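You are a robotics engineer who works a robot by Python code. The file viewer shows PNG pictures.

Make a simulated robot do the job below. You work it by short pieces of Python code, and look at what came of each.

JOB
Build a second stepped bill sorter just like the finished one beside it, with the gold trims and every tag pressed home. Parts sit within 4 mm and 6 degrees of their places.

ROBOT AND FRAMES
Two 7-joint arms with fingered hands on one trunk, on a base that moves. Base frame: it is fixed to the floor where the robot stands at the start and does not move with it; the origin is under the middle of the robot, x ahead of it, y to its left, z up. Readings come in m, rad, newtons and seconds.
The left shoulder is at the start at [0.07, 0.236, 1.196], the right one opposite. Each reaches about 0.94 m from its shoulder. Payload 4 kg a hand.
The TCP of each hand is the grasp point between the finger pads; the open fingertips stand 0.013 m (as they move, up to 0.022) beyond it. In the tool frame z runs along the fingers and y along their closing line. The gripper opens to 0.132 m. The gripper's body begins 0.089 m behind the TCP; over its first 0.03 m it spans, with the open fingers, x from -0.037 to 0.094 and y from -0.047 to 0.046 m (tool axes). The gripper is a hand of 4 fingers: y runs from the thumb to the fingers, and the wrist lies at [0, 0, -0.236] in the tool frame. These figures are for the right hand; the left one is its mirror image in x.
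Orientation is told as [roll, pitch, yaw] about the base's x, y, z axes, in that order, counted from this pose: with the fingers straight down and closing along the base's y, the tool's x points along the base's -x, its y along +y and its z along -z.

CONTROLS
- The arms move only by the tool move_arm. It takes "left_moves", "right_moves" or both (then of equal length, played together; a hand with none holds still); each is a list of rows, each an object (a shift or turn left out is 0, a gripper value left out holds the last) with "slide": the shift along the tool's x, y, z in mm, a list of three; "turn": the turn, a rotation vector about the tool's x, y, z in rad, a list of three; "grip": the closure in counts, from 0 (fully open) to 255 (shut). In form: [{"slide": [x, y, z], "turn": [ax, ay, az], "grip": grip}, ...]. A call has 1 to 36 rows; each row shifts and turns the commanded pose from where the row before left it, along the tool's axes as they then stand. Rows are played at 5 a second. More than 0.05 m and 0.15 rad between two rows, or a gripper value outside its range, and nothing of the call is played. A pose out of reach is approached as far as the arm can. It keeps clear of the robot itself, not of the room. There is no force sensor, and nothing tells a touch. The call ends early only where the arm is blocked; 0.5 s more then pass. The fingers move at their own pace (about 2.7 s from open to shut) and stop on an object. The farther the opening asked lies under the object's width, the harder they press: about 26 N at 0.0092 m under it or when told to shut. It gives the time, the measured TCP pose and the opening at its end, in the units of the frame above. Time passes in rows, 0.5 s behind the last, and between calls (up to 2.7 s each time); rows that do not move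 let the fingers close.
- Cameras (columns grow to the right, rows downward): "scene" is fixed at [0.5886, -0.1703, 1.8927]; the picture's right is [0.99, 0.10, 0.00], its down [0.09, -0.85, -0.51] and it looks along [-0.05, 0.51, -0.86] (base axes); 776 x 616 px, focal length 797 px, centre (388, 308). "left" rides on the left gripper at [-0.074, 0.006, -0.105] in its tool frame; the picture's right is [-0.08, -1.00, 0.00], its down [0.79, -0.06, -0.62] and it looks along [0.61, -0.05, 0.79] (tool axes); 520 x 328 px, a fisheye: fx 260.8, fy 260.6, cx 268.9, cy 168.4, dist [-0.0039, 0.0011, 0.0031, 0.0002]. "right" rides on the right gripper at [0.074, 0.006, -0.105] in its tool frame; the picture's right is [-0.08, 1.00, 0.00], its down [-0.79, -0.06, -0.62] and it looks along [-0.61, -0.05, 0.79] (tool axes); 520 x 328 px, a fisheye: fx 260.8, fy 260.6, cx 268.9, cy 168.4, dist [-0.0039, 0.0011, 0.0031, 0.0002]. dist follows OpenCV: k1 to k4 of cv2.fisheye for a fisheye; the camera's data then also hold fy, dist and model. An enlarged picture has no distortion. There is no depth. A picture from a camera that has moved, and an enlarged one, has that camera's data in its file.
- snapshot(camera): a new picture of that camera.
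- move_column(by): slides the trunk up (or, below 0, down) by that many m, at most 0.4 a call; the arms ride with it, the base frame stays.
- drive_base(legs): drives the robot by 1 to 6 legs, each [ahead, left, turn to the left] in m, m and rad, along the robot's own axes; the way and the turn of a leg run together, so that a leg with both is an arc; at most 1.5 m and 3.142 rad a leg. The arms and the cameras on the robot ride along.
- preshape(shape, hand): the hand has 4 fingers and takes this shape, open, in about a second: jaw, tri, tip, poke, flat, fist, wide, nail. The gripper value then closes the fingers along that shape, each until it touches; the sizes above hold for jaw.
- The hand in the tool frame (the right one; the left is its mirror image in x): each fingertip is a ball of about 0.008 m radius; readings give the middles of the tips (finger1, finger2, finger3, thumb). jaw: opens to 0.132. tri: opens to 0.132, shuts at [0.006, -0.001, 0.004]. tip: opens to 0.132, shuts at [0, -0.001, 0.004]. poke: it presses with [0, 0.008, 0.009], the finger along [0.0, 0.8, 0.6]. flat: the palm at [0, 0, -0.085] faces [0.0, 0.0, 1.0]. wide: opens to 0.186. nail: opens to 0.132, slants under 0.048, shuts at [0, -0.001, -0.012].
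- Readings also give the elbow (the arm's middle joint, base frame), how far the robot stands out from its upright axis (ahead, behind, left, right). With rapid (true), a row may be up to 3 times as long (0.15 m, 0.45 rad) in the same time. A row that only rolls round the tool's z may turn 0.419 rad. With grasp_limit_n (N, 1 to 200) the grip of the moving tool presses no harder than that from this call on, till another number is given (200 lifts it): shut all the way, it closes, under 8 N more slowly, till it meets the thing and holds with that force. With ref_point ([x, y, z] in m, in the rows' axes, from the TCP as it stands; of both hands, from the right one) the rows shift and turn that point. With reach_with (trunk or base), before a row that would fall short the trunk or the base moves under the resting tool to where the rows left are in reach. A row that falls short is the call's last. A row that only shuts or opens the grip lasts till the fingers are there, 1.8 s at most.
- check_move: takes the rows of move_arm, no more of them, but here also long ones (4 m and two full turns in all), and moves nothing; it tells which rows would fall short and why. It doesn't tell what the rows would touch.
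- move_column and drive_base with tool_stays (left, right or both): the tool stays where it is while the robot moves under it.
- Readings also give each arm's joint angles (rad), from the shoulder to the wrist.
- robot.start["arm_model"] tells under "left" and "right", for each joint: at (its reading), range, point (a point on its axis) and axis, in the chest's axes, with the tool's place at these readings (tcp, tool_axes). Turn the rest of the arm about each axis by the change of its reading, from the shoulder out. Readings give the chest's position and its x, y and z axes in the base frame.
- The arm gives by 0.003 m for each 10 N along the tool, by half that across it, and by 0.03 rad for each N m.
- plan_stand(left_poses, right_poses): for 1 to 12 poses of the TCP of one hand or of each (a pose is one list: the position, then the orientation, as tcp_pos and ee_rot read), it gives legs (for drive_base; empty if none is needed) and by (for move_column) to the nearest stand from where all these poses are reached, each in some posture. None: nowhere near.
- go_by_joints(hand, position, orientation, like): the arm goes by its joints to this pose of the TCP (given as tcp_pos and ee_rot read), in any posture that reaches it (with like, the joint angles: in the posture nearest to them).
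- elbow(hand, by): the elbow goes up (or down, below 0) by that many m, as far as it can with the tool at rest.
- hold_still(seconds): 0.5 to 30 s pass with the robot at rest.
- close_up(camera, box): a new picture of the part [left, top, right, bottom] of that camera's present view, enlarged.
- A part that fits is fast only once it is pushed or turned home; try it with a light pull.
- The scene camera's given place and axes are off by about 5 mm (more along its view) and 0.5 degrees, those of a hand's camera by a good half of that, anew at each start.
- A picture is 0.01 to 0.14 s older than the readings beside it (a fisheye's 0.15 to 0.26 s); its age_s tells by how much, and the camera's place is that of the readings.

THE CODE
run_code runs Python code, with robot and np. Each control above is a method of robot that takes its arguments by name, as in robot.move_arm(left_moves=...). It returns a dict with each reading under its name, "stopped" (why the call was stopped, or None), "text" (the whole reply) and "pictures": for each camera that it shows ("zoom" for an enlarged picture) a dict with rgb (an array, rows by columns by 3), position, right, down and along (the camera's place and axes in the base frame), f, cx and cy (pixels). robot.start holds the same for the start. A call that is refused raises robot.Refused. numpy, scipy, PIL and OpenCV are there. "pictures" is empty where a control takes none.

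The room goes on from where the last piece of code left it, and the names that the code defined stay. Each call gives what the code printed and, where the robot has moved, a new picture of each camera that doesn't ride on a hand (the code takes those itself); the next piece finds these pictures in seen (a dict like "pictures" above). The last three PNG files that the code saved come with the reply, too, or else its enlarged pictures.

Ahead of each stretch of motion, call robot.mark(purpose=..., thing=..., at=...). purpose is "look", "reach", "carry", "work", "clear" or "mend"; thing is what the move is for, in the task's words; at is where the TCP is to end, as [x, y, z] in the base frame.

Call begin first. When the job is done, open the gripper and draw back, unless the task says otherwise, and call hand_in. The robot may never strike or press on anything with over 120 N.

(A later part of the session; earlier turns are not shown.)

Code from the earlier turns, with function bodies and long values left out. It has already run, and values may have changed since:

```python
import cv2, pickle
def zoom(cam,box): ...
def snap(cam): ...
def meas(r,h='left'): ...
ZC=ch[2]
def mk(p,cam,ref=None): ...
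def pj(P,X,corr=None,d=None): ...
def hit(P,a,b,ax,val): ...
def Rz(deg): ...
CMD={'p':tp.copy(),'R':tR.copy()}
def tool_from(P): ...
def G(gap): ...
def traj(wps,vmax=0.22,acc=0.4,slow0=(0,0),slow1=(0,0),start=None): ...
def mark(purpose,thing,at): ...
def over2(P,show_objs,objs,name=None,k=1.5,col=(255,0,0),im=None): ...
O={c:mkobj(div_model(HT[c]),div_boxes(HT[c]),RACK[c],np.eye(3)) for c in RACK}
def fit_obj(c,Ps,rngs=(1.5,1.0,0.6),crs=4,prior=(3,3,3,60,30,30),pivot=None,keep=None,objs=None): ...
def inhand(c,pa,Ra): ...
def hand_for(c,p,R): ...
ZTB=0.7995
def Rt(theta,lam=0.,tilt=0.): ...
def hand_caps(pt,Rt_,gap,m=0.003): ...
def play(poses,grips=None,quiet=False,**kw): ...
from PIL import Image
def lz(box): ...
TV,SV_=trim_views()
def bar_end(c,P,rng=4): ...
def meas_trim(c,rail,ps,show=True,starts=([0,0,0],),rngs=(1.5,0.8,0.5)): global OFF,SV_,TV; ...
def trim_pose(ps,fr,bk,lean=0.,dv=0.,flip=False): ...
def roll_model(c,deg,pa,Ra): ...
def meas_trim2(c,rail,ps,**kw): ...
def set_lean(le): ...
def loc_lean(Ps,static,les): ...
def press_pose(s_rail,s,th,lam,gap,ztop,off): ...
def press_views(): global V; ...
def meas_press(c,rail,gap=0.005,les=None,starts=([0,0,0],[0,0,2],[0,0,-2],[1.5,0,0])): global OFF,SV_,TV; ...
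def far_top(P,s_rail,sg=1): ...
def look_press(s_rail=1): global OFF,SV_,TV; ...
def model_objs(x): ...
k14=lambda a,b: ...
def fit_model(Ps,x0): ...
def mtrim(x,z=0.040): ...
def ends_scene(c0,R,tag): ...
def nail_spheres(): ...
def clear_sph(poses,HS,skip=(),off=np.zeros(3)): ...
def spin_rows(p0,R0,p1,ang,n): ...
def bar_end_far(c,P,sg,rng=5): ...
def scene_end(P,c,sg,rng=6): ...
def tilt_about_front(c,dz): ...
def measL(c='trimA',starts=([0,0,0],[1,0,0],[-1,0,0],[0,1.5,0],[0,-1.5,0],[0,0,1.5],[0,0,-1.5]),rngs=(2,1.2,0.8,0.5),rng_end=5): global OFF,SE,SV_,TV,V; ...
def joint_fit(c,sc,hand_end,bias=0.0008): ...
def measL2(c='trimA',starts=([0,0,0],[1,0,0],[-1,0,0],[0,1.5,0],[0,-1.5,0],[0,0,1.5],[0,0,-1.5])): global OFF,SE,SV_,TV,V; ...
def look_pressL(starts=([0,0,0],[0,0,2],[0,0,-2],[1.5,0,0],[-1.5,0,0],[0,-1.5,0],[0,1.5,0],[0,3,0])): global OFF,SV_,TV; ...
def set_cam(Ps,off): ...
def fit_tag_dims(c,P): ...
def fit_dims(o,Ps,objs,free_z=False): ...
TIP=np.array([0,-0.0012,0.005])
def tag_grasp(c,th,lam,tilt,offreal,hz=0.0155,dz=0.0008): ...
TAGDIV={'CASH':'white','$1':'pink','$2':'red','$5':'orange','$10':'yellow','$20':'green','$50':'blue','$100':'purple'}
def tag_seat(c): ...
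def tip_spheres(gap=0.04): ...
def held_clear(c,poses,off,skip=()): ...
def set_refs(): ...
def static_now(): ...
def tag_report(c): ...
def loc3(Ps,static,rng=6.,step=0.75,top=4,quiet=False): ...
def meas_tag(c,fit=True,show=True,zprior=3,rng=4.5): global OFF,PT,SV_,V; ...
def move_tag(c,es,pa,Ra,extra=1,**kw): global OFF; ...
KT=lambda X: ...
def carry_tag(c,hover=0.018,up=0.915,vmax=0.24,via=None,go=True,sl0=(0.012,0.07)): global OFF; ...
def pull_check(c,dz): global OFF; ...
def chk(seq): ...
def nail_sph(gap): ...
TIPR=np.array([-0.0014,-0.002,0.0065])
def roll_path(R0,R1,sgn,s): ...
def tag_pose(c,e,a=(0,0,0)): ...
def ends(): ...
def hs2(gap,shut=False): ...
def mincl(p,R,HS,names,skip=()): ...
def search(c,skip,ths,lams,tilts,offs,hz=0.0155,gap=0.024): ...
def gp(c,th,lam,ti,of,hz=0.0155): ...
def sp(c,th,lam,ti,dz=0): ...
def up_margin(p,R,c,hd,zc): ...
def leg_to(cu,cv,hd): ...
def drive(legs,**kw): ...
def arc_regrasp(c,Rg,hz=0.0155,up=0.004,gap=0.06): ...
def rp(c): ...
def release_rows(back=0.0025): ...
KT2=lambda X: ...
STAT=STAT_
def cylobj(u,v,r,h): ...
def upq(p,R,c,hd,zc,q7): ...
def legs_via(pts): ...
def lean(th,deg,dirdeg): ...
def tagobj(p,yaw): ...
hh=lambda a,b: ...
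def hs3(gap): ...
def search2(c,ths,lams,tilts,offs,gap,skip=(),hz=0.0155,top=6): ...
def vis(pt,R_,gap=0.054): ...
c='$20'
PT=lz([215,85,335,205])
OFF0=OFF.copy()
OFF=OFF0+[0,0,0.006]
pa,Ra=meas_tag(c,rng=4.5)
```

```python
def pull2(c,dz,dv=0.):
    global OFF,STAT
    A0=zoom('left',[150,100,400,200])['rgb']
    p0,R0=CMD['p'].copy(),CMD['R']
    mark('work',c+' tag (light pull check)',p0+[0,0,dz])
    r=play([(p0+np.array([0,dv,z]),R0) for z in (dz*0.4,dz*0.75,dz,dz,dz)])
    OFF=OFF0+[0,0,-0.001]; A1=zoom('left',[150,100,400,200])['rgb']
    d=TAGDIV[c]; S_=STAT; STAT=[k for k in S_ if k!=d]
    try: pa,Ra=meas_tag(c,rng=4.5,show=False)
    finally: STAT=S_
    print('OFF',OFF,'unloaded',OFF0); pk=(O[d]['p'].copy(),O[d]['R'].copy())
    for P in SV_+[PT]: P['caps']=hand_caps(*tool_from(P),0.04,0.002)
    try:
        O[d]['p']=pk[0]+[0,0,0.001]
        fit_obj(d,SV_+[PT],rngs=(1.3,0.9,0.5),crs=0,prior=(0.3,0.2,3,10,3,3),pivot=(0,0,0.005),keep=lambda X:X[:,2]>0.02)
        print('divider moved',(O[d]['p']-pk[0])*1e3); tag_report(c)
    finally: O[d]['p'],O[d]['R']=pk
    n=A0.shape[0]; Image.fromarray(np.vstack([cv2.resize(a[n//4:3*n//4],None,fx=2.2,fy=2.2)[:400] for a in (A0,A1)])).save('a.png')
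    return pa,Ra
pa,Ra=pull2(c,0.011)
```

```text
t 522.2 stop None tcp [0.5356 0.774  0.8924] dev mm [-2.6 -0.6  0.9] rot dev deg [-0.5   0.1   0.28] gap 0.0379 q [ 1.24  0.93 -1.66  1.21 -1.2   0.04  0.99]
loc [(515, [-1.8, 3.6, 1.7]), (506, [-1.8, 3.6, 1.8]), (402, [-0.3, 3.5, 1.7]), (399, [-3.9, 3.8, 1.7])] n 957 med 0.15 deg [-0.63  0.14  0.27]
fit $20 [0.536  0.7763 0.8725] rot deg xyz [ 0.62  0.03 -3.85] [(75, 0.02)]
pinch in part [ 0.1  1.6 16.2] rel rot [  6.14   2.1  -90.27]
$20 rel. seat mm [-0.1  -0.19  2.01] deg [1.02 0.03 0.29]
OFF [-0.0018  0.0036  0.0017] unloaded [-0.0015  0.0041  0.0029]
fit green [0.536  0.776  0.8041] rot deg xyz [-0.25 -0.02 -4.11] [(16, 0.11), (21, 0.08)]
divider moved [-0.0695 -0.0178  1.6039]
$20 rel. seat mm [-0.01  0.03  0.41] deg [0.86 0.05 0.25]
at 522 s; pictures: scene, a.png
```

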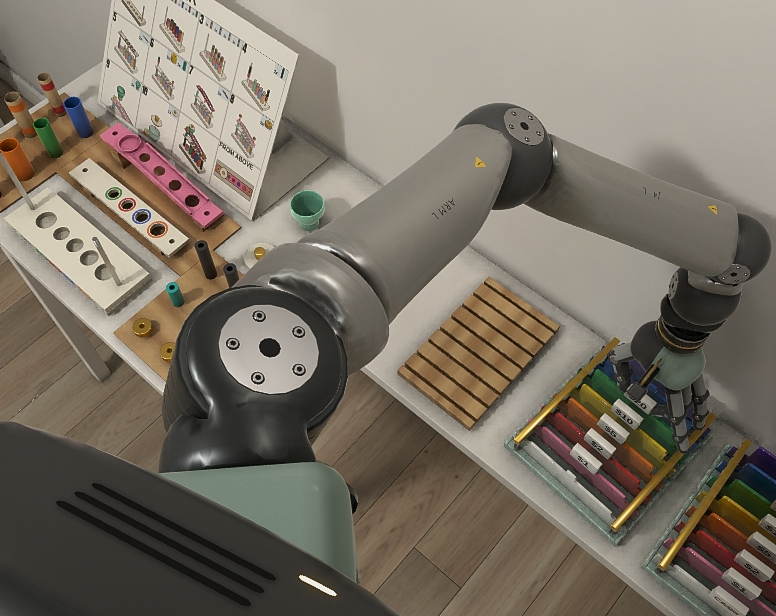

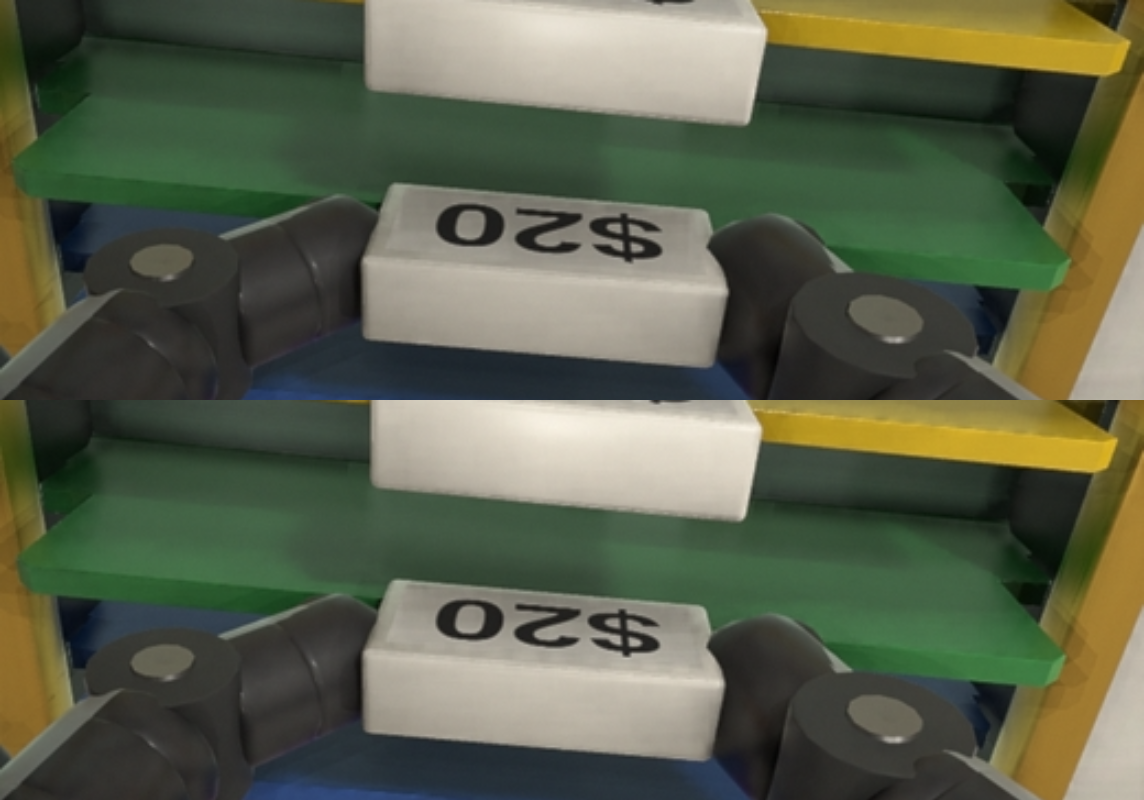

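```python
O[c]['p'],O[c]['R']=tag_seat(c); STAT.append(c)
O['$50']['p'][:2]=[-0.6005,0.756]; O['CASH']['p'][:2]=[-0.6255,0.8215]
print('$50 length'); search2('$50',(270,),(-13,-11,-9,-6),(-10,-5,0),(0,),0.051,top=4);search2('$50',(90,),(11,9,6),(-10,-5,0),(0,),0.051,top=3)
print('$50 thick'); search2('$50',(180,172),(-4,-2,0,2),(-25,-20,-15,-10),(-0.01,-0.006,0),0.024)
print('CASH thick'); search2('CASH',(180,172,188),(-8,-5,-2,0),(-20,-15,-10,-5),(-0.01,-0.006,0),0.024,skip=['$50'])
p5,R5=gp('$50',181.5,0,-18,-0.006); pC,RC=gp('CASH',266,-4,-14,-0.006)
for st in ((-0.33,0.024,45),(-0.40,0.024,45),(-0.48,0.024,45)):
    print(st,upq(p5,R5,st[:2],st[2],ZC,-0.8),'\n    ',upq(pC,RC,st[:2],st[2],ZC,0.5))
```

```text
$50 length
   -6.4 271.2 -11 0 0 {'sheet': -6, 'shelf': 9}
   -6.9 271.2 -6 0 0 {'sheet': -7, 'sheetfoot': 17, 'shelf': 12}
   -7.1 271.2 -13 0 0 {'sheet': -7, 'shelf': 8}
   -7.9 271.2 -9 0 0 {'sheet': -8, 'sheetfoot': 19, 'shelf': 10}
   10.1 91.2 9 -5 0 {'wall': 11, 'sheet': 11, 'sheetfoot': 19, 'shelf': 10}
   8.9 91.2 11 -5 0 {'wall': 11, 'sheet': 15, 'sheetfoot': 20, 'shelf': 9}
   8.9 91.2 11 0 0 {'sheet': 13, 'sheetfoot': 20, 'shelf': 9}
$50 thick
   12.4 173.2 -2 -15 0 {'sheet': 12, 'shelf': 13, 'CASH': 14}
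   11.9 173.2 -4 -15 0 {'sheet': 12, 'shelf': 14, 'CASH': 13}
   11.9 173.2 -4 -20 0 {'sheet': 18, 'shelf': 14, 'CASH': 12}
   11.2 173.2 -2 -20 0 {'sheet': 17, 'shelf': 11, 'CASH': 12}
   10.5 173.2 0 -15 0 {'sheet': 13, 'shelf': 11, 'CASH': 14}
   10.2 173.2 -4 -25 0 {'sheet': 19, 'shelf': 12, 'CASH': 10}
CASH thick
   14.8 266.0 -2 -5 -0.01 {'wall': 16, 'sheetfoot': 15, 'shelf': 15}
   14.8 274.0 -2 -5 -0.01 {'wall': 17, 'sheetfoot': 15, 'shelf': 15}
   14.8 258.0 -2 -5 -0.01 {'wall': 16, 'sheetfoot': 15, 'shelf': 15}
   13.8 274.0 -5 -15 -0.01 {'sheetfoot': 15, 'shelf': 14}
   13.8 266.0 -5 -15 -0.01 {'sheetfoot': 15, 'shelf': 14}
   13.8 274.0 -5 -10 -0.01 {'sheetfoot': 17, 'shelf': 14}
(-0.33, 0.024, 45) (True, 0.69, [0.46, 1.28, -1.31, 0.72, -0.64, 0.66, -1.13], [-0.63, 0.51, 1.29]) 
     (True, 0.79, [0.34, 1.28, -1.04, 0.82, -0.61, 0.22, 0.29], [-0.64, 0.51, 1.29])
(-0.4, 0.024, 45) (True, 0.77, [0.49, 1.28, -1.21, 0.9, -0.7, 0.48, -1.07], [-0.7, 0.52, 1.3]) 
     (True, 0.8, [0.42, 1.26, -1.04, 0.95, -0.67, 0.07, 0.36], [-0.7, 0.51, 1.29])
(-0.48, 0.024, 45) (True, 0.72, [0.59, 1.23, -1.23, 1.01, -0.74, 0.33, -0.99], [-0.76, 0.52, 1.29]) 
     (True, 0.75, [0.6, 1.2, -1.16, 1.02, -0.72, -0.05, 0.45], [-0.75, 0.53, 1.28])
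at 522 s; pictures: none, as the robot has not moved
```

```python
pre=release_rows(0.0035); p0,R0=CMD['p'].copy(),CMD['R']
pe=np.array([0.27,0.70,0.975]); Re=Rt(195,0,-10)
poses,fr=traj([(p0+[0,0,0.05],R0,0.03),(pe,Re)],vmax=0.24,slow0=(0.012,0.08),start=pre[-1])
rel=np.array([0.474+0.40,0.097-0.024,0])
ck=chk(pre+poses+[(p5+rel+[0,0,0.1],R5),(p5+rel,R5)]); cl=clear_sph(poses,hs2(0.054),off=OFF0); print(len(poses),cl,ck)
assert ck.startswith('every')
mark('clear','$20 tag',pe); g=G(0.054)
r=play(pre+poses,[None,g,g,g,g]+[g]*4+[G(0.028)]*(len(poses)-4))
c='$50'; mark('reach','$50 tag',p5)
r=drive(legs_via([(0.28,0.024,45),(-0.40,0.024,45)]))
pm_,Rm_=meas(r); CMD['p']=pm_-np.array([-0.0005,-0.0005,0.002])
```

```text
13 {'$20': 5.0} every row is in reach
t 526.3 stop None tcp [0.2667 0.6995 0.9774] dev mm [-3.3 -0.5  2.4] rot dev deg [-0.37 -0.13 -0.  ] gap 0.0279 q [ 1.21  1.89 -1.72  1.94 -0.93  0.03 -0.52]
stopped None
stand [-0.393  0.025] 45.1 1.4001
tcp [-0.5946  0.6261  0.9776] dev [-3.  -3.8  2.6] [-0.39 -0.07 -0.17]
at 531 s; pictures: scene
```

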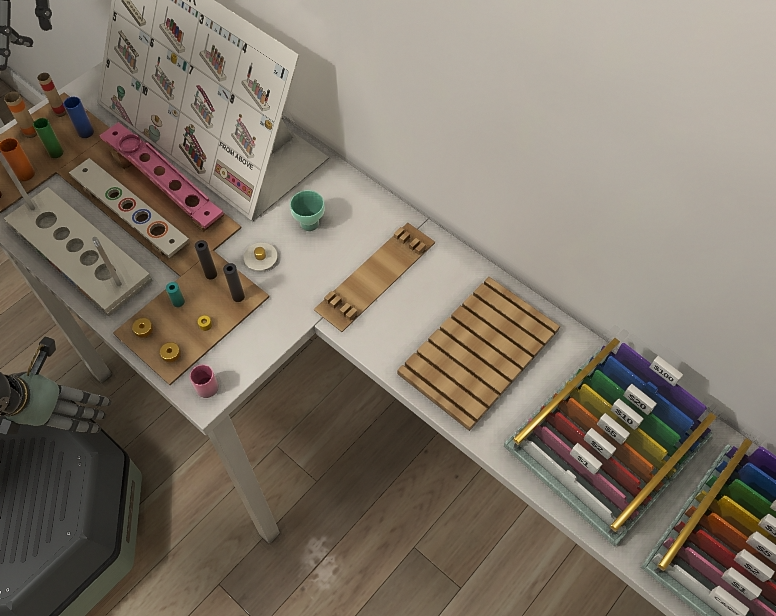

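```python
off=np.array([-0.0005,-0.0005,0.005])
Rg=Rt(177,-2,-18); pin=O[c]['p']+O[c]['R']@[-0.003,0,0.016]; pg=pin-Rg@TIPR-off; eff=off+Rg@(TIPR-TIP)
ph=pg+[-0.006,0,0.026]
poses,fr=traj([(np.array([-0.638,0.745,0.93]),Rg,0.05),(ph,Rg)],vmax=0.22,slow1=(0.02,0.07))
cl=clear_sph(poses,hs2(0.028),off=eff); ck=chk(poses+[(pg,Rg)]); print(len(poses),cl,ck,clear_sph([(ph,Rg),(pg,Rg)],hs3(0.026),off=eff))
assert ck.startswith('every') and min(cl.values(),default=9)>8
g=G(0.026)
r=play(poses+[poses[-1]]*2,[g]*(len(poses)+2))
V=snap('left'); PT=lz([225,65,345,185]); pa,Ra=set_cam([PT],off); PT['caps']=[]
fit_obj(c,[PT],crs=4,rngs=(1.2,0.7,0.4),prior=(4,4,2,2,2,60),pivot=(0,0,0.011)); e=rp(c)
Image.fromarray(np.hstack([cv2.resize(V['rgb'],None,fx=1.5,fy=1.5)[:490],over2(PT,[O[c]],O.values(),k=490/PT['rgb'].shape[0])[:490]])).save('a.png')
```

```text
9 {} every row is in reach {'shelf': 4.5, '$50': 5.8, 'CASH': 8.6}
t 533.6 stop None tcp [-0.6093  0.7535  0.843 ] dev mm [ 0.4 -1.2 -0.2] rot dev deg [-0.45 -0.2  -0.24] gap 0.0265 q [ 0.93  1.34 -1.81  0.97 -0.61  0.61 -1.  ]
fit $50 [-0.6005  0.7573  0.8025] rot deg xyz [0.   0.   1.27] [(88, 0.04)]
real pinch in tag [-8.9 -2.3 39.3]
at 534 s; pictures: scene, a.png
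```

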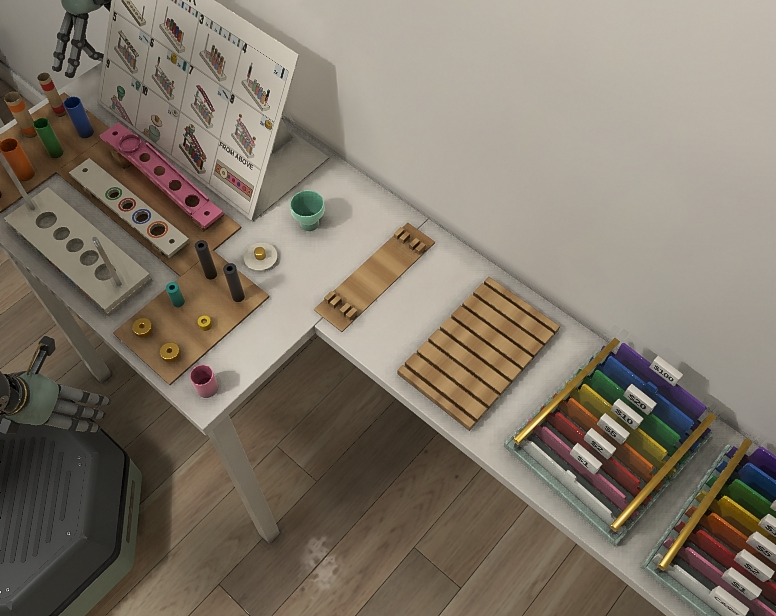

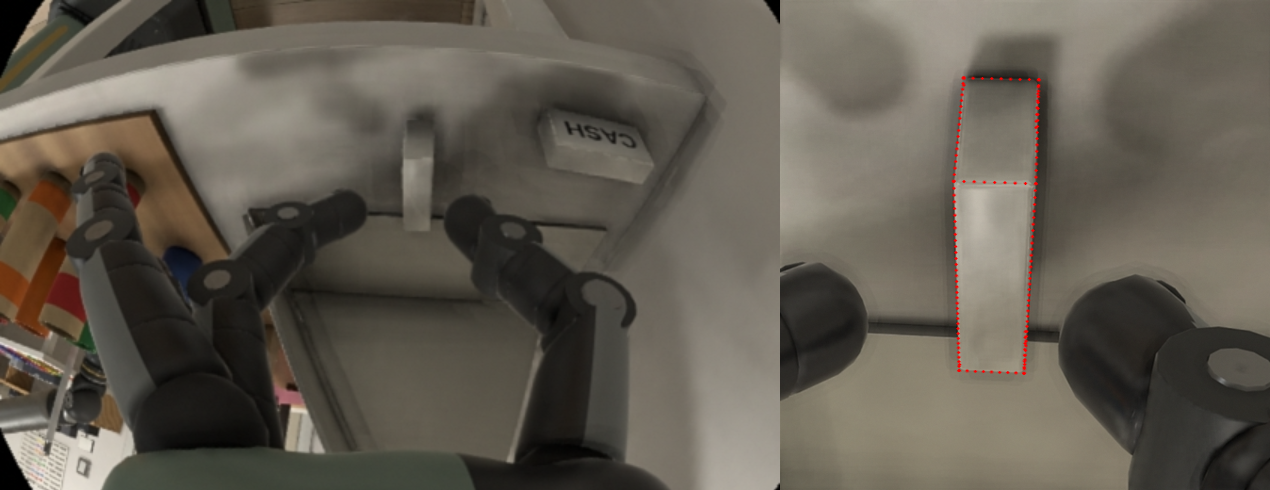

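```python
VV=mk(V,'left'); VV['d']=PT['d']; h15=lambda a,b:((a+.5)/1.5-.5,(b+.5)/1.5-.5)
print('prop foot',hit(VV,*h15(300,291),2,0.804),hit(VV,*h15(480,302),2,0.804))
PC=lz([345,60,455,135]); PC['d']=PT['d']; pc0=O['CASH']['p'].copy(); O['CASH']['p']=pc0+[0,0.001,0.003]
fit_obj('CASH',[PC],crs=3,rngs=(1.2,0.7,0.4),prior=(4,4,1,2,2,60),pivot=(0,0,0.011)); print('CASH rel $50',O['CASH']['p']-O[c]['p'])
O['CASH']['p']=np.array([-0.6005,0.756,ZTB])+np.r_[(O['CASH']['p']-O[c]['p'])[:2],0]
pg=CMD['p']+O[c]['R']@(np.array([-3,0,16.3])-e)*1e-3
poses,fr=traj([(pg+[-0.002,0,0.012],Rg,0.005),(pg,Rg)],vmax=0.07)
g=G(0.024)
r=play(poses+[poses[-1]]*2,[g]*(len(poses)+2))
V=snap('left'); PT=lz([210,80,350,220]); pa,Ra=set_cam([PT],off); PT['caps']=[]
fit_obj(c,[PT],crs=2.5,rngs=(1.2,0.7,0.4),prior=(3,3,2,2,2,30),pivot=(0,0,0.011)); e=rp(c)
over2(PT,[O[c]],O.values(),'a.png',k=1.1);
```

```text
prop foot [-0.4772  0.6785  0.804 ] [-0.4773  0.803   0.804 ]
fit CASH [-0.6247  0.825   0.8009] rot deg xyz [ 0.01  0.   86.05] [(76, 0.09)]
CASH rel $50 [-0.0242  0.0677 -0.0016]
t 534.7 stop None tcp [-0.6038  0.7568  0.8209] dev mm [ 0.2 -0.3  0.7] rot dev deg [-0.45 -0.2  -0.24] gap 0.0237 q [ 0.88  1.27 -1.8   0.88 -0.56  0.64 -0.98]
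fit $50 [-0.6001  0.757   0.8011] rot deg xyz [-0.    0.01  1.26] [(108, 0.02)]
real pinch in tag [-3.4  0.3 17.6]
at 535 s; pictures: scene, a.png
```

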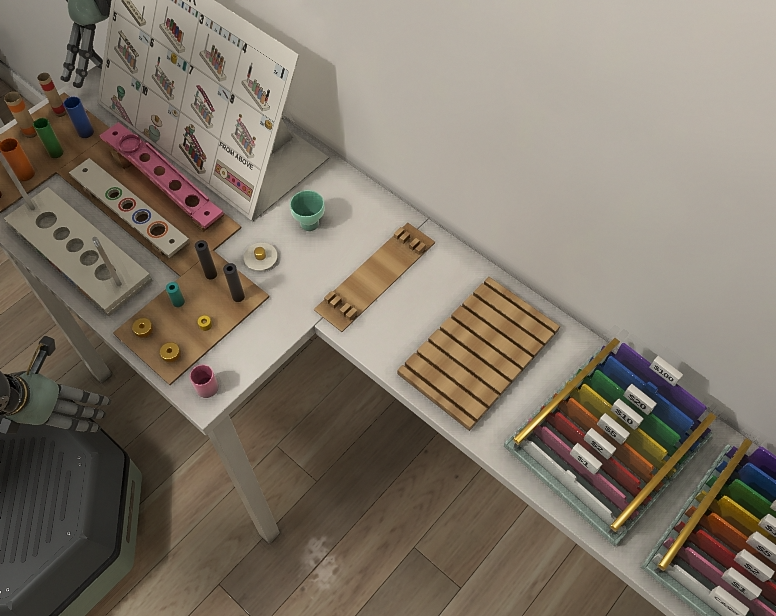

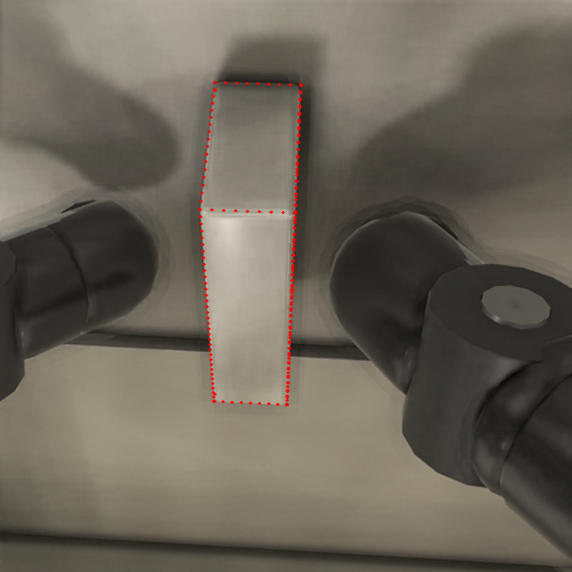

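```python
p0=CMD['p']+[0,0,-0.001]; g=G(0.005)
r=play([(p0,Rg)]*2,[g]*2,grasp_limit_n=15)
mark('carry','$50 tag',[0.29,0.70,0.832])
dl=np.array([-0.008,-0.002,0.028])
r=play([(p0+[0,0,0.006],Rg),(p0+[-0.003,-0.001,0.016],Rg),(p0+dl,Rg),(p0+dl,Rg)],[g]*4); print(r['left_fingertips'])
V=snap('left'); PT=lz([210,80,350,220]); pa,Ra=set_cam([PT],off); PT['caps']=[]
O[c]['R']=Rz(-1); O[c]['p']=pa+Ra@TIPR-O[c]['R']@[-0.003,0,0.0168]
KT2=lambda X:(np.abs(X[:,0]+0.003)>0.008)|(X[:,2]>0.0215)
fit_obj(c,[PT],crs=2.5,rngs=(2,1.5,1.0,0.6,0.4),prior=(3,3,1.5,80,30,80),pivot=(-0.003,0,0.016),keep=KT2); inhand(c,pa,Ra); rp(c)
over2(PT,[O[c]],O.values(),'a.png',k=1.1);
```

```text
t 535.6 stop None tcp [-0.6034  0.7562  0.8196] dev mm [ 0.6 -0.9  0.4] rot dev deg [-0.45 -0.2  -0.24] gap 0.0095 q [ 0.88  1.27 -1.8   0.88 -0.55  0.64 -0.97]
t 537.0 stop None tcp [-0.612   0.7555  0.8482] dev mm [-0.   0.4  1. ] rot dev deg [-0.45 -0.2  -0.24] gap 0.0095 q [ 0.94  1.35 -1.8   0.97 -0.62  0.61 -1.01]
[[-0.0231, 0.0802, 0.002], [0.0007, 0.0103, 0.0039], [0.0234, 0.0833, 0.0012], [-0.0002, -0.0129, 0.0034]]
fit $50 [-0.6076  0.7553  0.8291] rot deg xyz [ 0.37 -0.49 -0.71] [(81, 0.07)]
pinch in part [-3.2 -1.4 19. ] rel rot [ 3.88 17.38  3.35]
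real pinch in tag [-3.9  0.2 16.5]
at 537 s; pictures: scene, a.png
```

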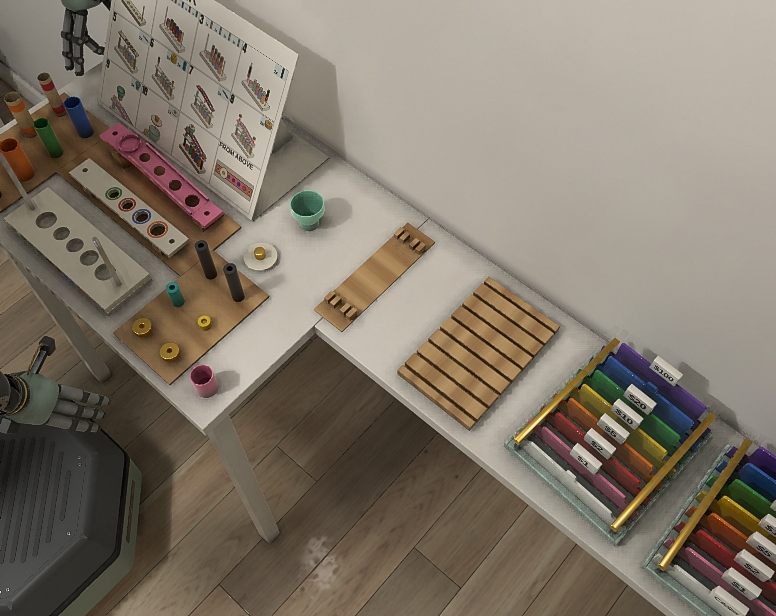

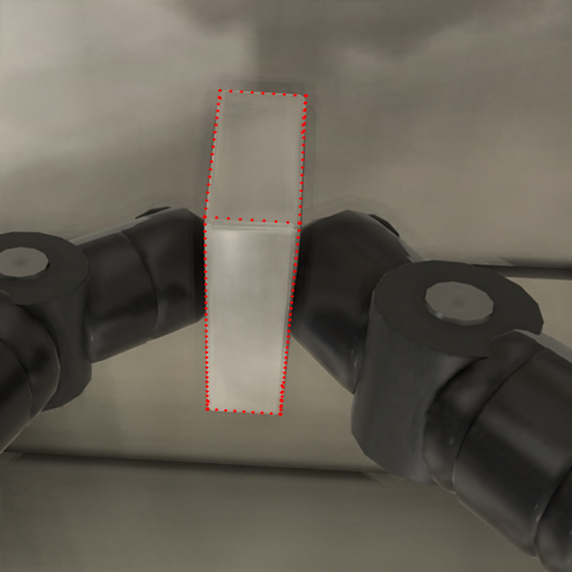

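```python
p0,R0=CMD['p'].copy(),CMD['R']
pS,RS=hand_for(c,np.array([0.29,0.7008,0.8125]),Rz(8)); print(pS)
pe=np.array([-0.578,0.628,0.975])
poses,fr=traj([(np.array([-0.635,0.73,0.93]),R0,0.05),(pe,RS)],vmax=0.24)
cl=clear_sph(poses,hs3(0.012),skip=[c],off=eff); ck=chk(poses); print(len(poses),cl,held_clear(c,poses,off),ck)
assert ck.startswith('every') and min(cl.values(),default=9)>8
r=play(poses)
r=drive(legs_via([(0.28,0.024,45),(0.47,0.10,45)]))
pm_,Rm_=meas(r); CMD['p']=pm_-np.array([-0.0005,-0.0005,0.002])
```

```text
[0.2856 0.6988 0.8357]
8 {} {} every row is in reach
t 539.1 stop None tcp [-0.5816  0.6299  0.9778] dev mm [-3.6  1.9  2.8] rot dev deg [-0.43 -0.32 -0.36] gap 0.0088 q [ 1.18  1.88 -1.72  1.86 -0.84  0.22 -0.72]
stopped None
stand [0.475 0.095] 44.5 1.3976
tcp [0.2934 0.7053 0.9763] dev [-3.2  5.9  1.3] [-0.45 -0.2  -0.18]
at 545 s; pictures: scene
```

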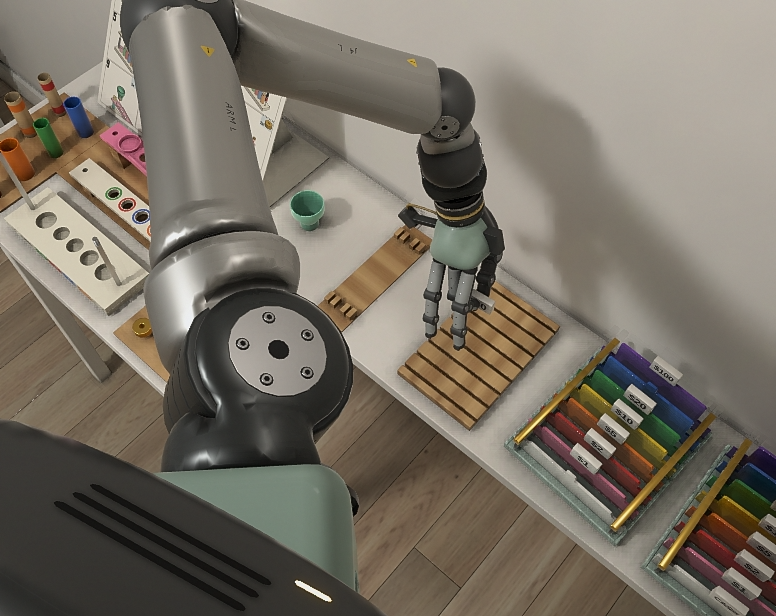

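```python
pS=np.array([0.2856,0.6978,0.8305])
poses,fr=traj([(pS+[0,0,0.006],RS)],vmax=0.2,slow1=(0.015,0.06))
ck=chk(poses); print(ck); assert ck.startswith('every')
r=play(poses+[poses[-1]]*2)
V=snap('left'); PT=lz([190,40,370,220]); off=np.array([0,0.001,0.004]); pa,Ra=set_cam([PT],off); PT['caps']=[]
O[c]['p']=pa+Ra@O[c]['hp']; O[c]['R']=Ra@O[c]['hR']; print(O[c]['p'])
im=over2(PT,[O[c]],O.values(),k=1.5)
for v in (0.6613,0.6843,0.6893,0.7123,0.7173):
    for u in np.arange(0.233,0.33,0.002):
        q=(pj(PT,np.array([u,v,0.8125]))+.5)*1.5-.5; cv2.circle(im,(int(q[0]),int(q[1])),1,(0,0,255),-1)
Image.fromarray(im).save('a.png')
```

```text
every row is in reach
t 546.4 stop None tcp [0.2849 0.6971 0.8394] dev mm [-0.7 -0.7  2.9] rot dev deg [-0.35 -0.03 -0.26] gap 0.0088 q [ 1.01  1.61 -2.01  1.62 -0.36  0.22 -0.68]
[0.29   0.6996 0.8172]
at 546 s; pictures: scene, a.png
```

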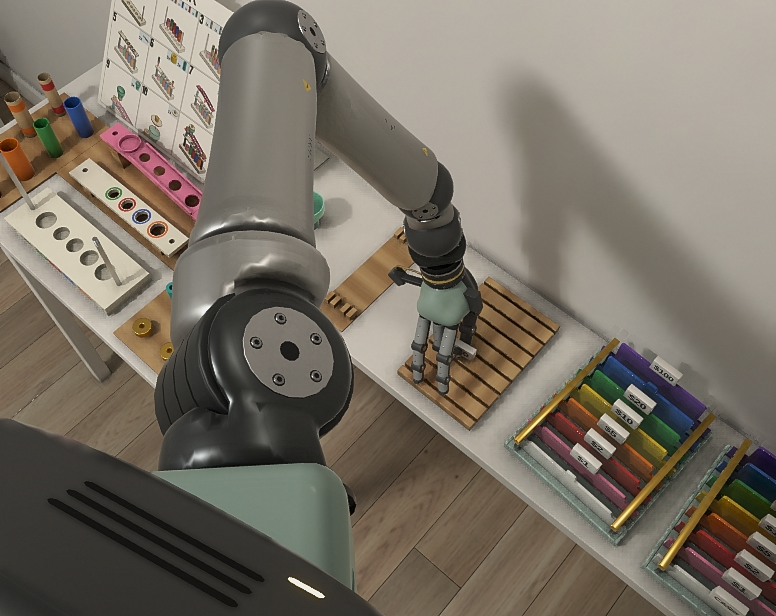

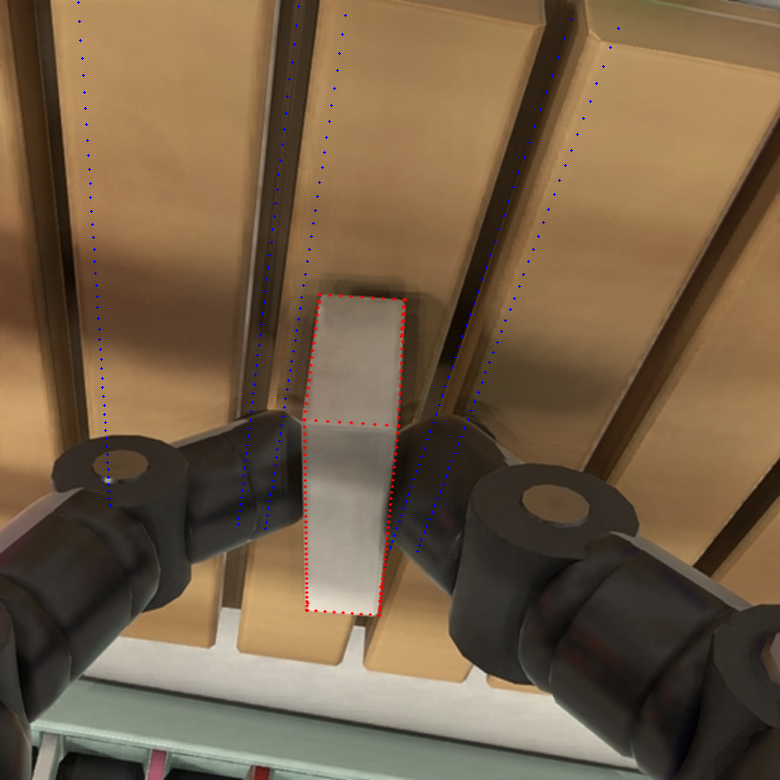

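```python
p1=CMD['p']+[0,-0.0015,-0.0065]
r=play([(p1+[0,0,0.003],RS),(p1,RS),(p1,RS),(p1,RS),(p1,RS)],[None,None,None,G(0.022),G(0.04)])
mark('reach','$50 tag',[0.29,0.70,0.832])
V=snap('left'); PT=lz([210,80,350,220]); off=np.array([0,0.003,0.005]); pa,Ra=set_cam([PT],off); PT['caps']=[]
O[c]['p']=pa+Ra@O[c]['hp']; O[c]['R']=Rz(np.degrees(np.arctan2(*(Ra@O[c]['hR'])[[1,0],0])))
fit_obj(c,[PT],crs=2.5,rngs=(1.5,1.0,0.6,0.4),prior=(3,3,1.5,2,2,60),pivot=(0,0,0.011))
over2(PT,[O[c]],O.values(),'a.png',k=1.0);
```

```text
t 549.1 stop None tcp [0.2839 0.6957 0.8329] dev mm [-1.7 -0.6  2.9] rot dev deg [-0.3  -0.02 -0.42] gap 0.0456 q [ 1.    1.6  -2.02  1.61 -0.34  0.21 -0.67]
fit $50 [0.2891 0.7005 0.8143] rot deg xyz [-0.   -0.    7.44] [(83, 0.05)]
at 549 s; pictures: scene, a.png
```

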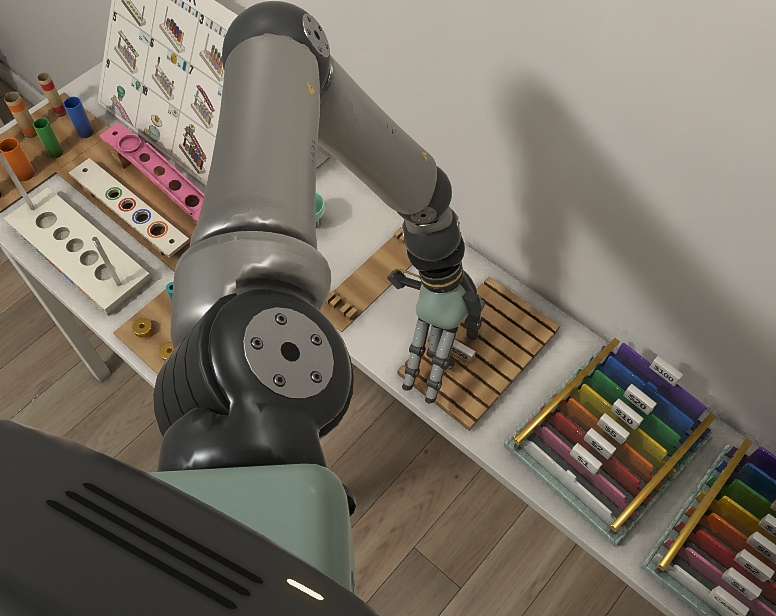

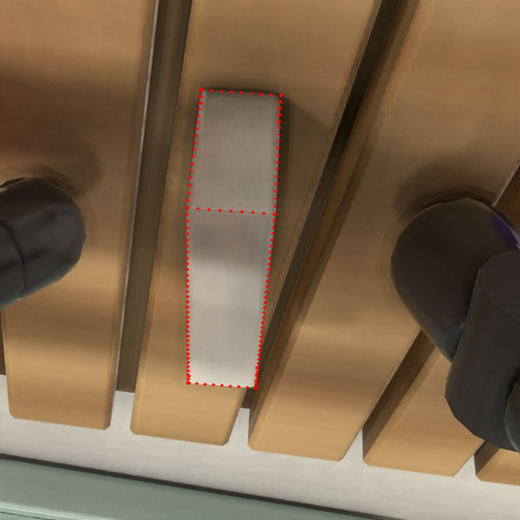

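```python
Rg=Rt(277.4,-1.5,-8)
poses,pg=arc_regrasp(c,Rg)
cl=clear_sph(poses[2:],hs2(0.058),off=off+[0,0,-0.002]); ck=chk(poses); print(len(poses),cl,ck)
assert ck.startswith('every') and min(cl.values(),default=9)>3
g=G(0.058)
r=play(poses+[poses[-1]]*2,[g]*(len(poses)+2))
V=snap('left'); PT=lz([215,85,335,205]); pa,Ra=set_cam([PT],off); PT['caps']=[]
fit_obj(c,[PT],crs=4,rngs=(1.2,0.7,0.4),prior=(3,3,3,3,3,30),pivot=(0,0,0.015))
e=rp(c); over2(PT,[O[c]],O.values(),'a.png',k=1.1);
```

```text
13 {'bars': 8.6, 'shelf': 8.6, '$50': 4.9} every row is in reach
t 552.2 stop None tcp [0.2905 0.6973 0.8344] dev mm [-0.4 -0.9  2.9] rot dev deg [-0.58 -0.29 -0.3 ] gap 0.0576 q [ 0.99  1.55 -1.91  1.8  -0.57 -0.29  1.04]
fit $50 [0.2881 0.7006 0.8134] rot deg xyz [ 0.02 -0.    7.42] [(94, 0.06)]
real pinch in tag [ 1.9 -1.3 15.5]
at 552 s; pictures: scene, a.png
```

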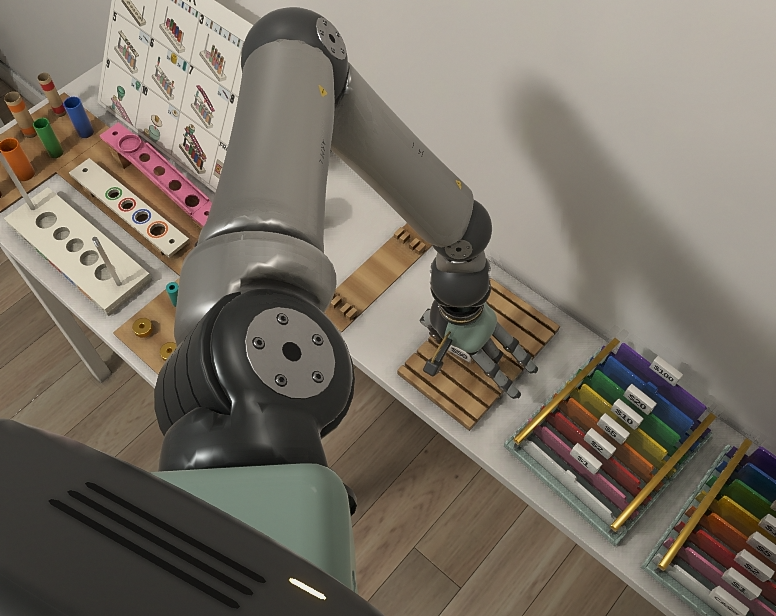

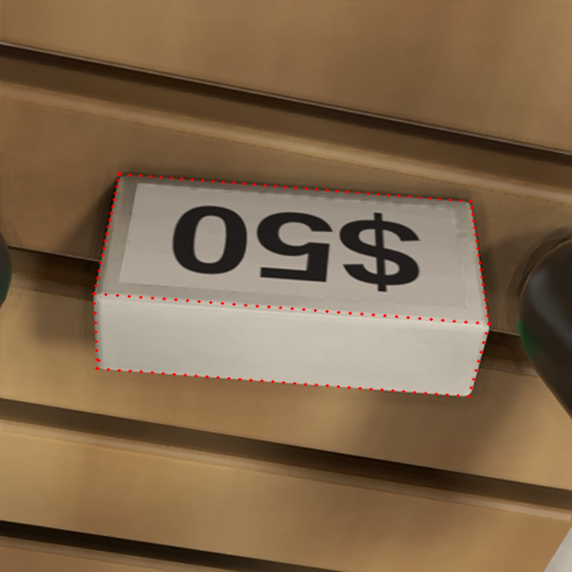

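```python
p1=CMD['p']-O[c]['R']@np.array([e[0]*0.7,e[1],0])*1e-3
r=play([(p1,Rg)]*4,[g,255,255,255],grasp_limit_n=24); print(r['left_fingertips'])
V=snap('left'); PT=lz([215,85,335,205]); pa,Ra=set_cam([PT],off); PT['caps']=[]
fit_obj(c,[PT],crs=4,rngs=(1.2,0.7,0.4),prior=(3,3,3,40,30,30),pivot=(0,0,0.015),keep=KT); inhand(c,pa,Ra); rp(c)
over2(PT,[O[c]],O.values(),'a.png',k=1.1)
OFFS=np.array([-0.0005,0.003,0.0038])
pt,R_=tag_pose(c,(0,0,18)); ph,Rh=hand_for(c,pt,R_); ph=ph-OFFS
p0,R0=CMD['p'],CMD['R']
poses,fr=traj([(p0+[0.005,0.005,0.095],R0,0.05),(ph+[-0.025,-0.004,0.035],Rh,0.03),(ph,Rh)],vmax=0.24,slow0=(0.012,0.07),slow1=(0.015,0.06))
print(len(poses),clear_sph(poses[2:],hs3(0.04),skip=[c],off=OFFS),held_clear(c,poses[2:],OFFS),chk(poses+[(ph-[0,0,0.026],Rh)]))
```

```text
t 554.5 stop None tcp [0.2899 0.6975 0.8328] dev mm [ 0.5 -1.9  1.3] rot dev deg [-0.53 -0.23 -0.24] gap 0.0367 q [ 0.99  1.55 -1.91  1.79 -0.57 -0.28  1.04]
[[-0.0231, 0.0866, -0.0001], [-0.0006, 0.0257, 0.0045], [0.0227, 0.0851, 0.0012], [0.0005, -0.0274, 0.0023]]
fit $50 [0.2893 0.6997 0.8142] rot deg xyz [ 0.73 -0.06  7.34] [(74, 0.04)]
pinch in part [ 1.1  2.3 16.8] rel rot [ -7.51   1.45 -89.62]
real pinch in tag [-0.6  1.2 14.6]
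12 {} {'blue': 8.7} every row is in reach
at 554 s; pictures: scene, a.png
```

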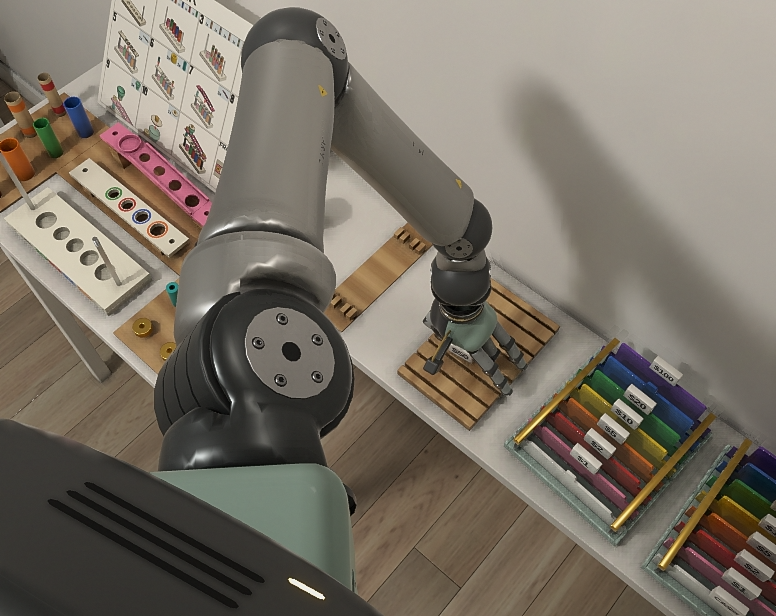

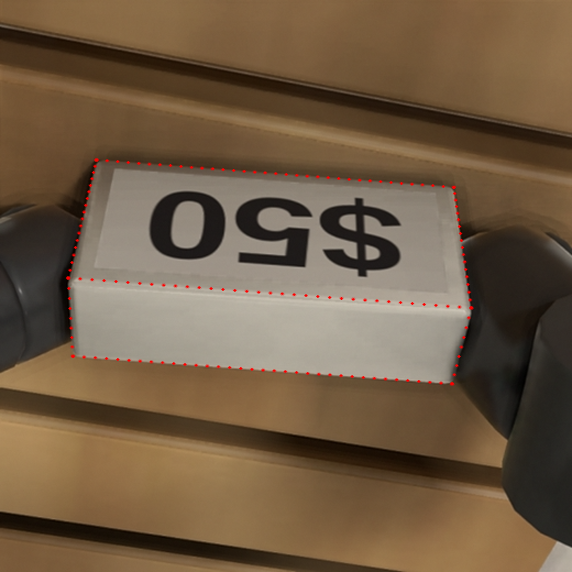

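```python
mark('carry','$50 tag',ph-[0,0,0.018])
r=play(poses+[poses[-1]]*2); OFF=OFFS.copy()
pa,Ra=meas_tag(c,rng=6); print(OFF)
```

```text
t 557.4 stop None tcp [0.5406 0.8029 0.9139] dev mm [ 0.4 -0.5  2.9] rot dev deg [-0.55 -0.22  0.06] gap 0.0366 q [ 1.24  1.03 -1.62  1.4  -1.13 -0.18  1.04]
loc [(594, [0.7, 2.5, 4.2]), (584, [0.7, 2.5, 4.1]), (457, [1.9, 2.4, 4.1]), (451, [-0.7, 2.6, 4.1])] n 1018 med 0.12 deg [-0.44 -0.1   0.01]
fit $50 [0.5396 0.8036 0.8941] rot deg xyz [-0.91 -0.19 -4.15] [(67, 0.04)]
pinch in part [ 1.1  2.5 16.6] rel rot [ -5.51   1.23 -89.72]
$50 rel. seat mm [ 1.31 -0.81 18.56] deg [-0.51 -0.19 -0.01]
[0.0007 0.0025 0.0042]
at 557 s; pictures: scene, a.png
```

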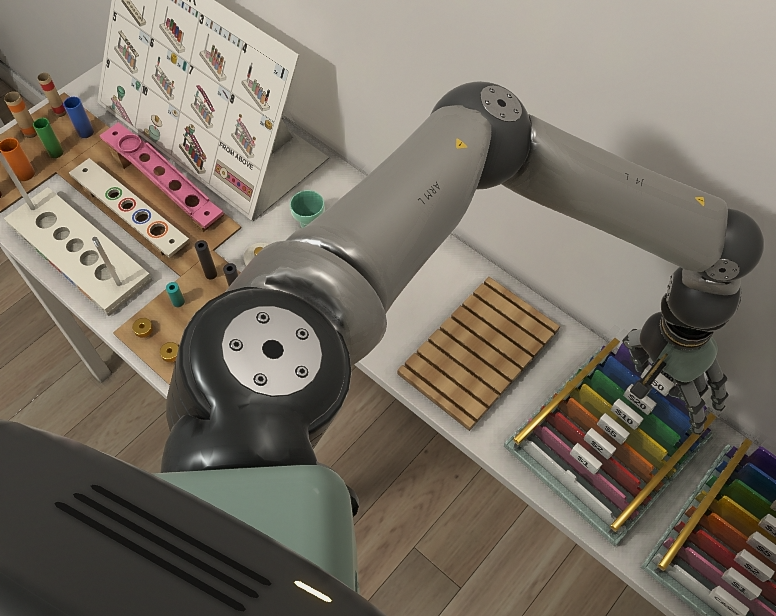

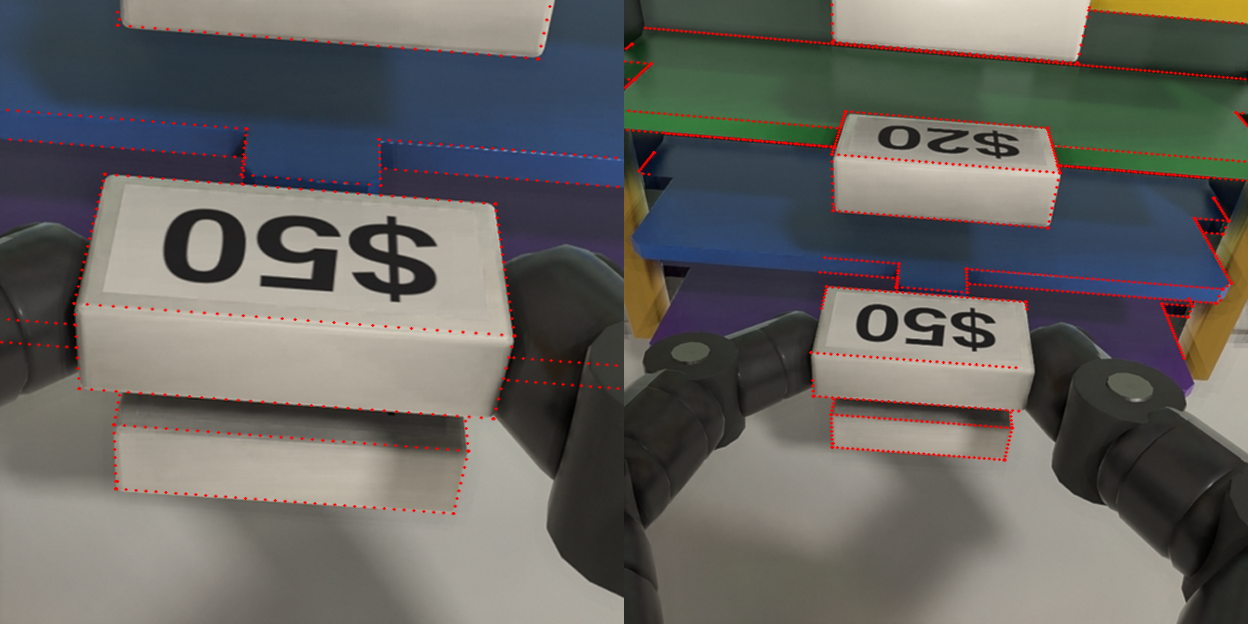

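```python
r=move_tag(c,[(0.3,0.0,15),(0.1,0.2,12.2)],pa,Ra,extra=2)
pa,Ra=meas_tag(c,rng=3); print(OFF)
```

```text
clear {}
t 558.3 stop None tcp [0.5377 0.8035 0.9092] dev mm [-1.5 -0.8  4.6] rot dev deg [-0.39 -0.54 -0.14] gap 0.0366 q [ 1.23  1.04 -1.62  1.4  -1.11 -0.19  1.04]
loc [(536, [-0.2, 2.6, 4.6]), (534, [-0.1, 2.6, 4.6]), (402, [1.9, 2.5, 4.6]), (371, [4.5, 2.3, 4.6])] n 940 med 0.14 deg [-0.37 -0.38  0.02]
fit $50 [0.5377 0.8048 0.8882] rot deg xyz [-0.27 -0.31 -4.16] [(69, 0.03)]
pinch in part [ 1.1  2.6 16.6] rel rot [ -5.93   1.99 -89.75]
$50 rel. seat mm [-0.66  0.28 12.74] deg [ 0.13 -0.31 -0.02]
[-0.0002  0.0026  0.0046]
at 558 s; pictures: scene, a.png
```

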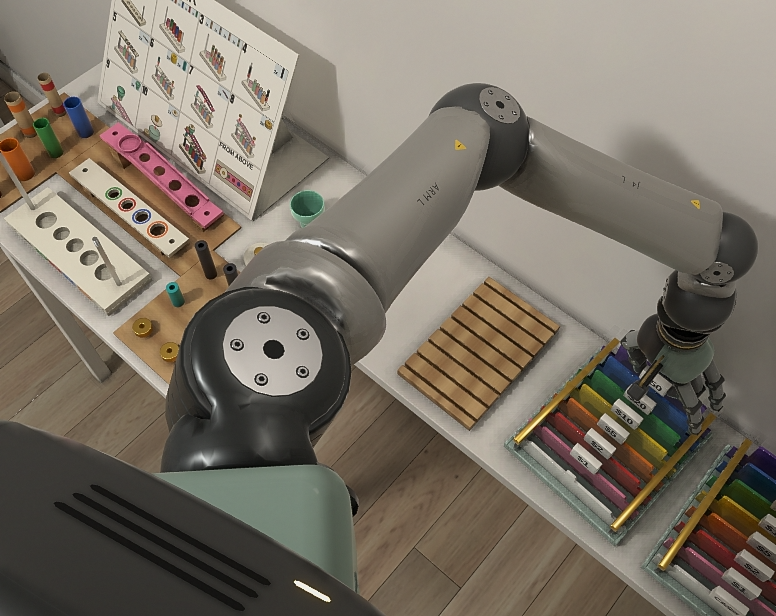

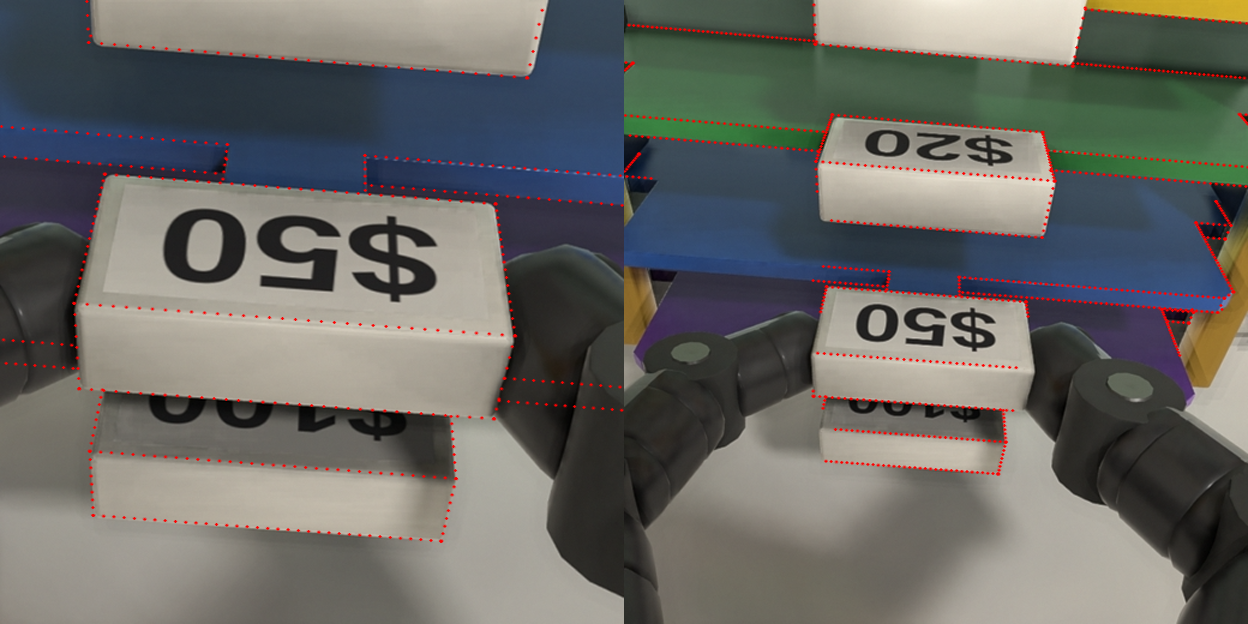

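```python
mark('work','$50 tag onto the blue tab',hand_for(c,*tag_pose(c,(0,0,0)))[0]-OFF)
r=move_tag(c,[(0,0.2,11.2),(0,0.2,9.8),(0,0.2,8.2),(0,0.2,6.2)],pa,Ra,extra=2)
pa,Ra=meas_tag(c,rng=4.5); print(OFF)
```

```text
clear {}
t 559.6 stop None tcp [0.541  0.8029 0.9016] dev mm [ 1.1 -1.2  3.5] rot dev deg [-0.65 -0.42 -0.05] gap 0.0367 q [ 1.22  1.02 -1.63  1.37 -1.11 -0.19  1.03]
loc [(482, [0.2, 2.2, 4.5]), (455, [0.2, 2.2, 4.6]), (391, [-1.3, 2.4, 4.5]), (359, [2.8, 2.1, 4.4])] n 882 med 0.14 deg [-0.63 -0.29 -0.06]
fit $50 [0.5386 0.8041 0.8817] rot deg xyz [-0.7   0.09 -4.27] [(71, 0.04)]
pinch in part [ 1.1  2.6 16.5] rel rot [ -5.99   1.19 -89.77]
$50 rel. seat mm [ 0.31 -0.34  6.18] deg [-0.3   0.09 -0.13]
[0.0002 0.0022 0.0045]
at 560 s; pictures: scene, a.png
```

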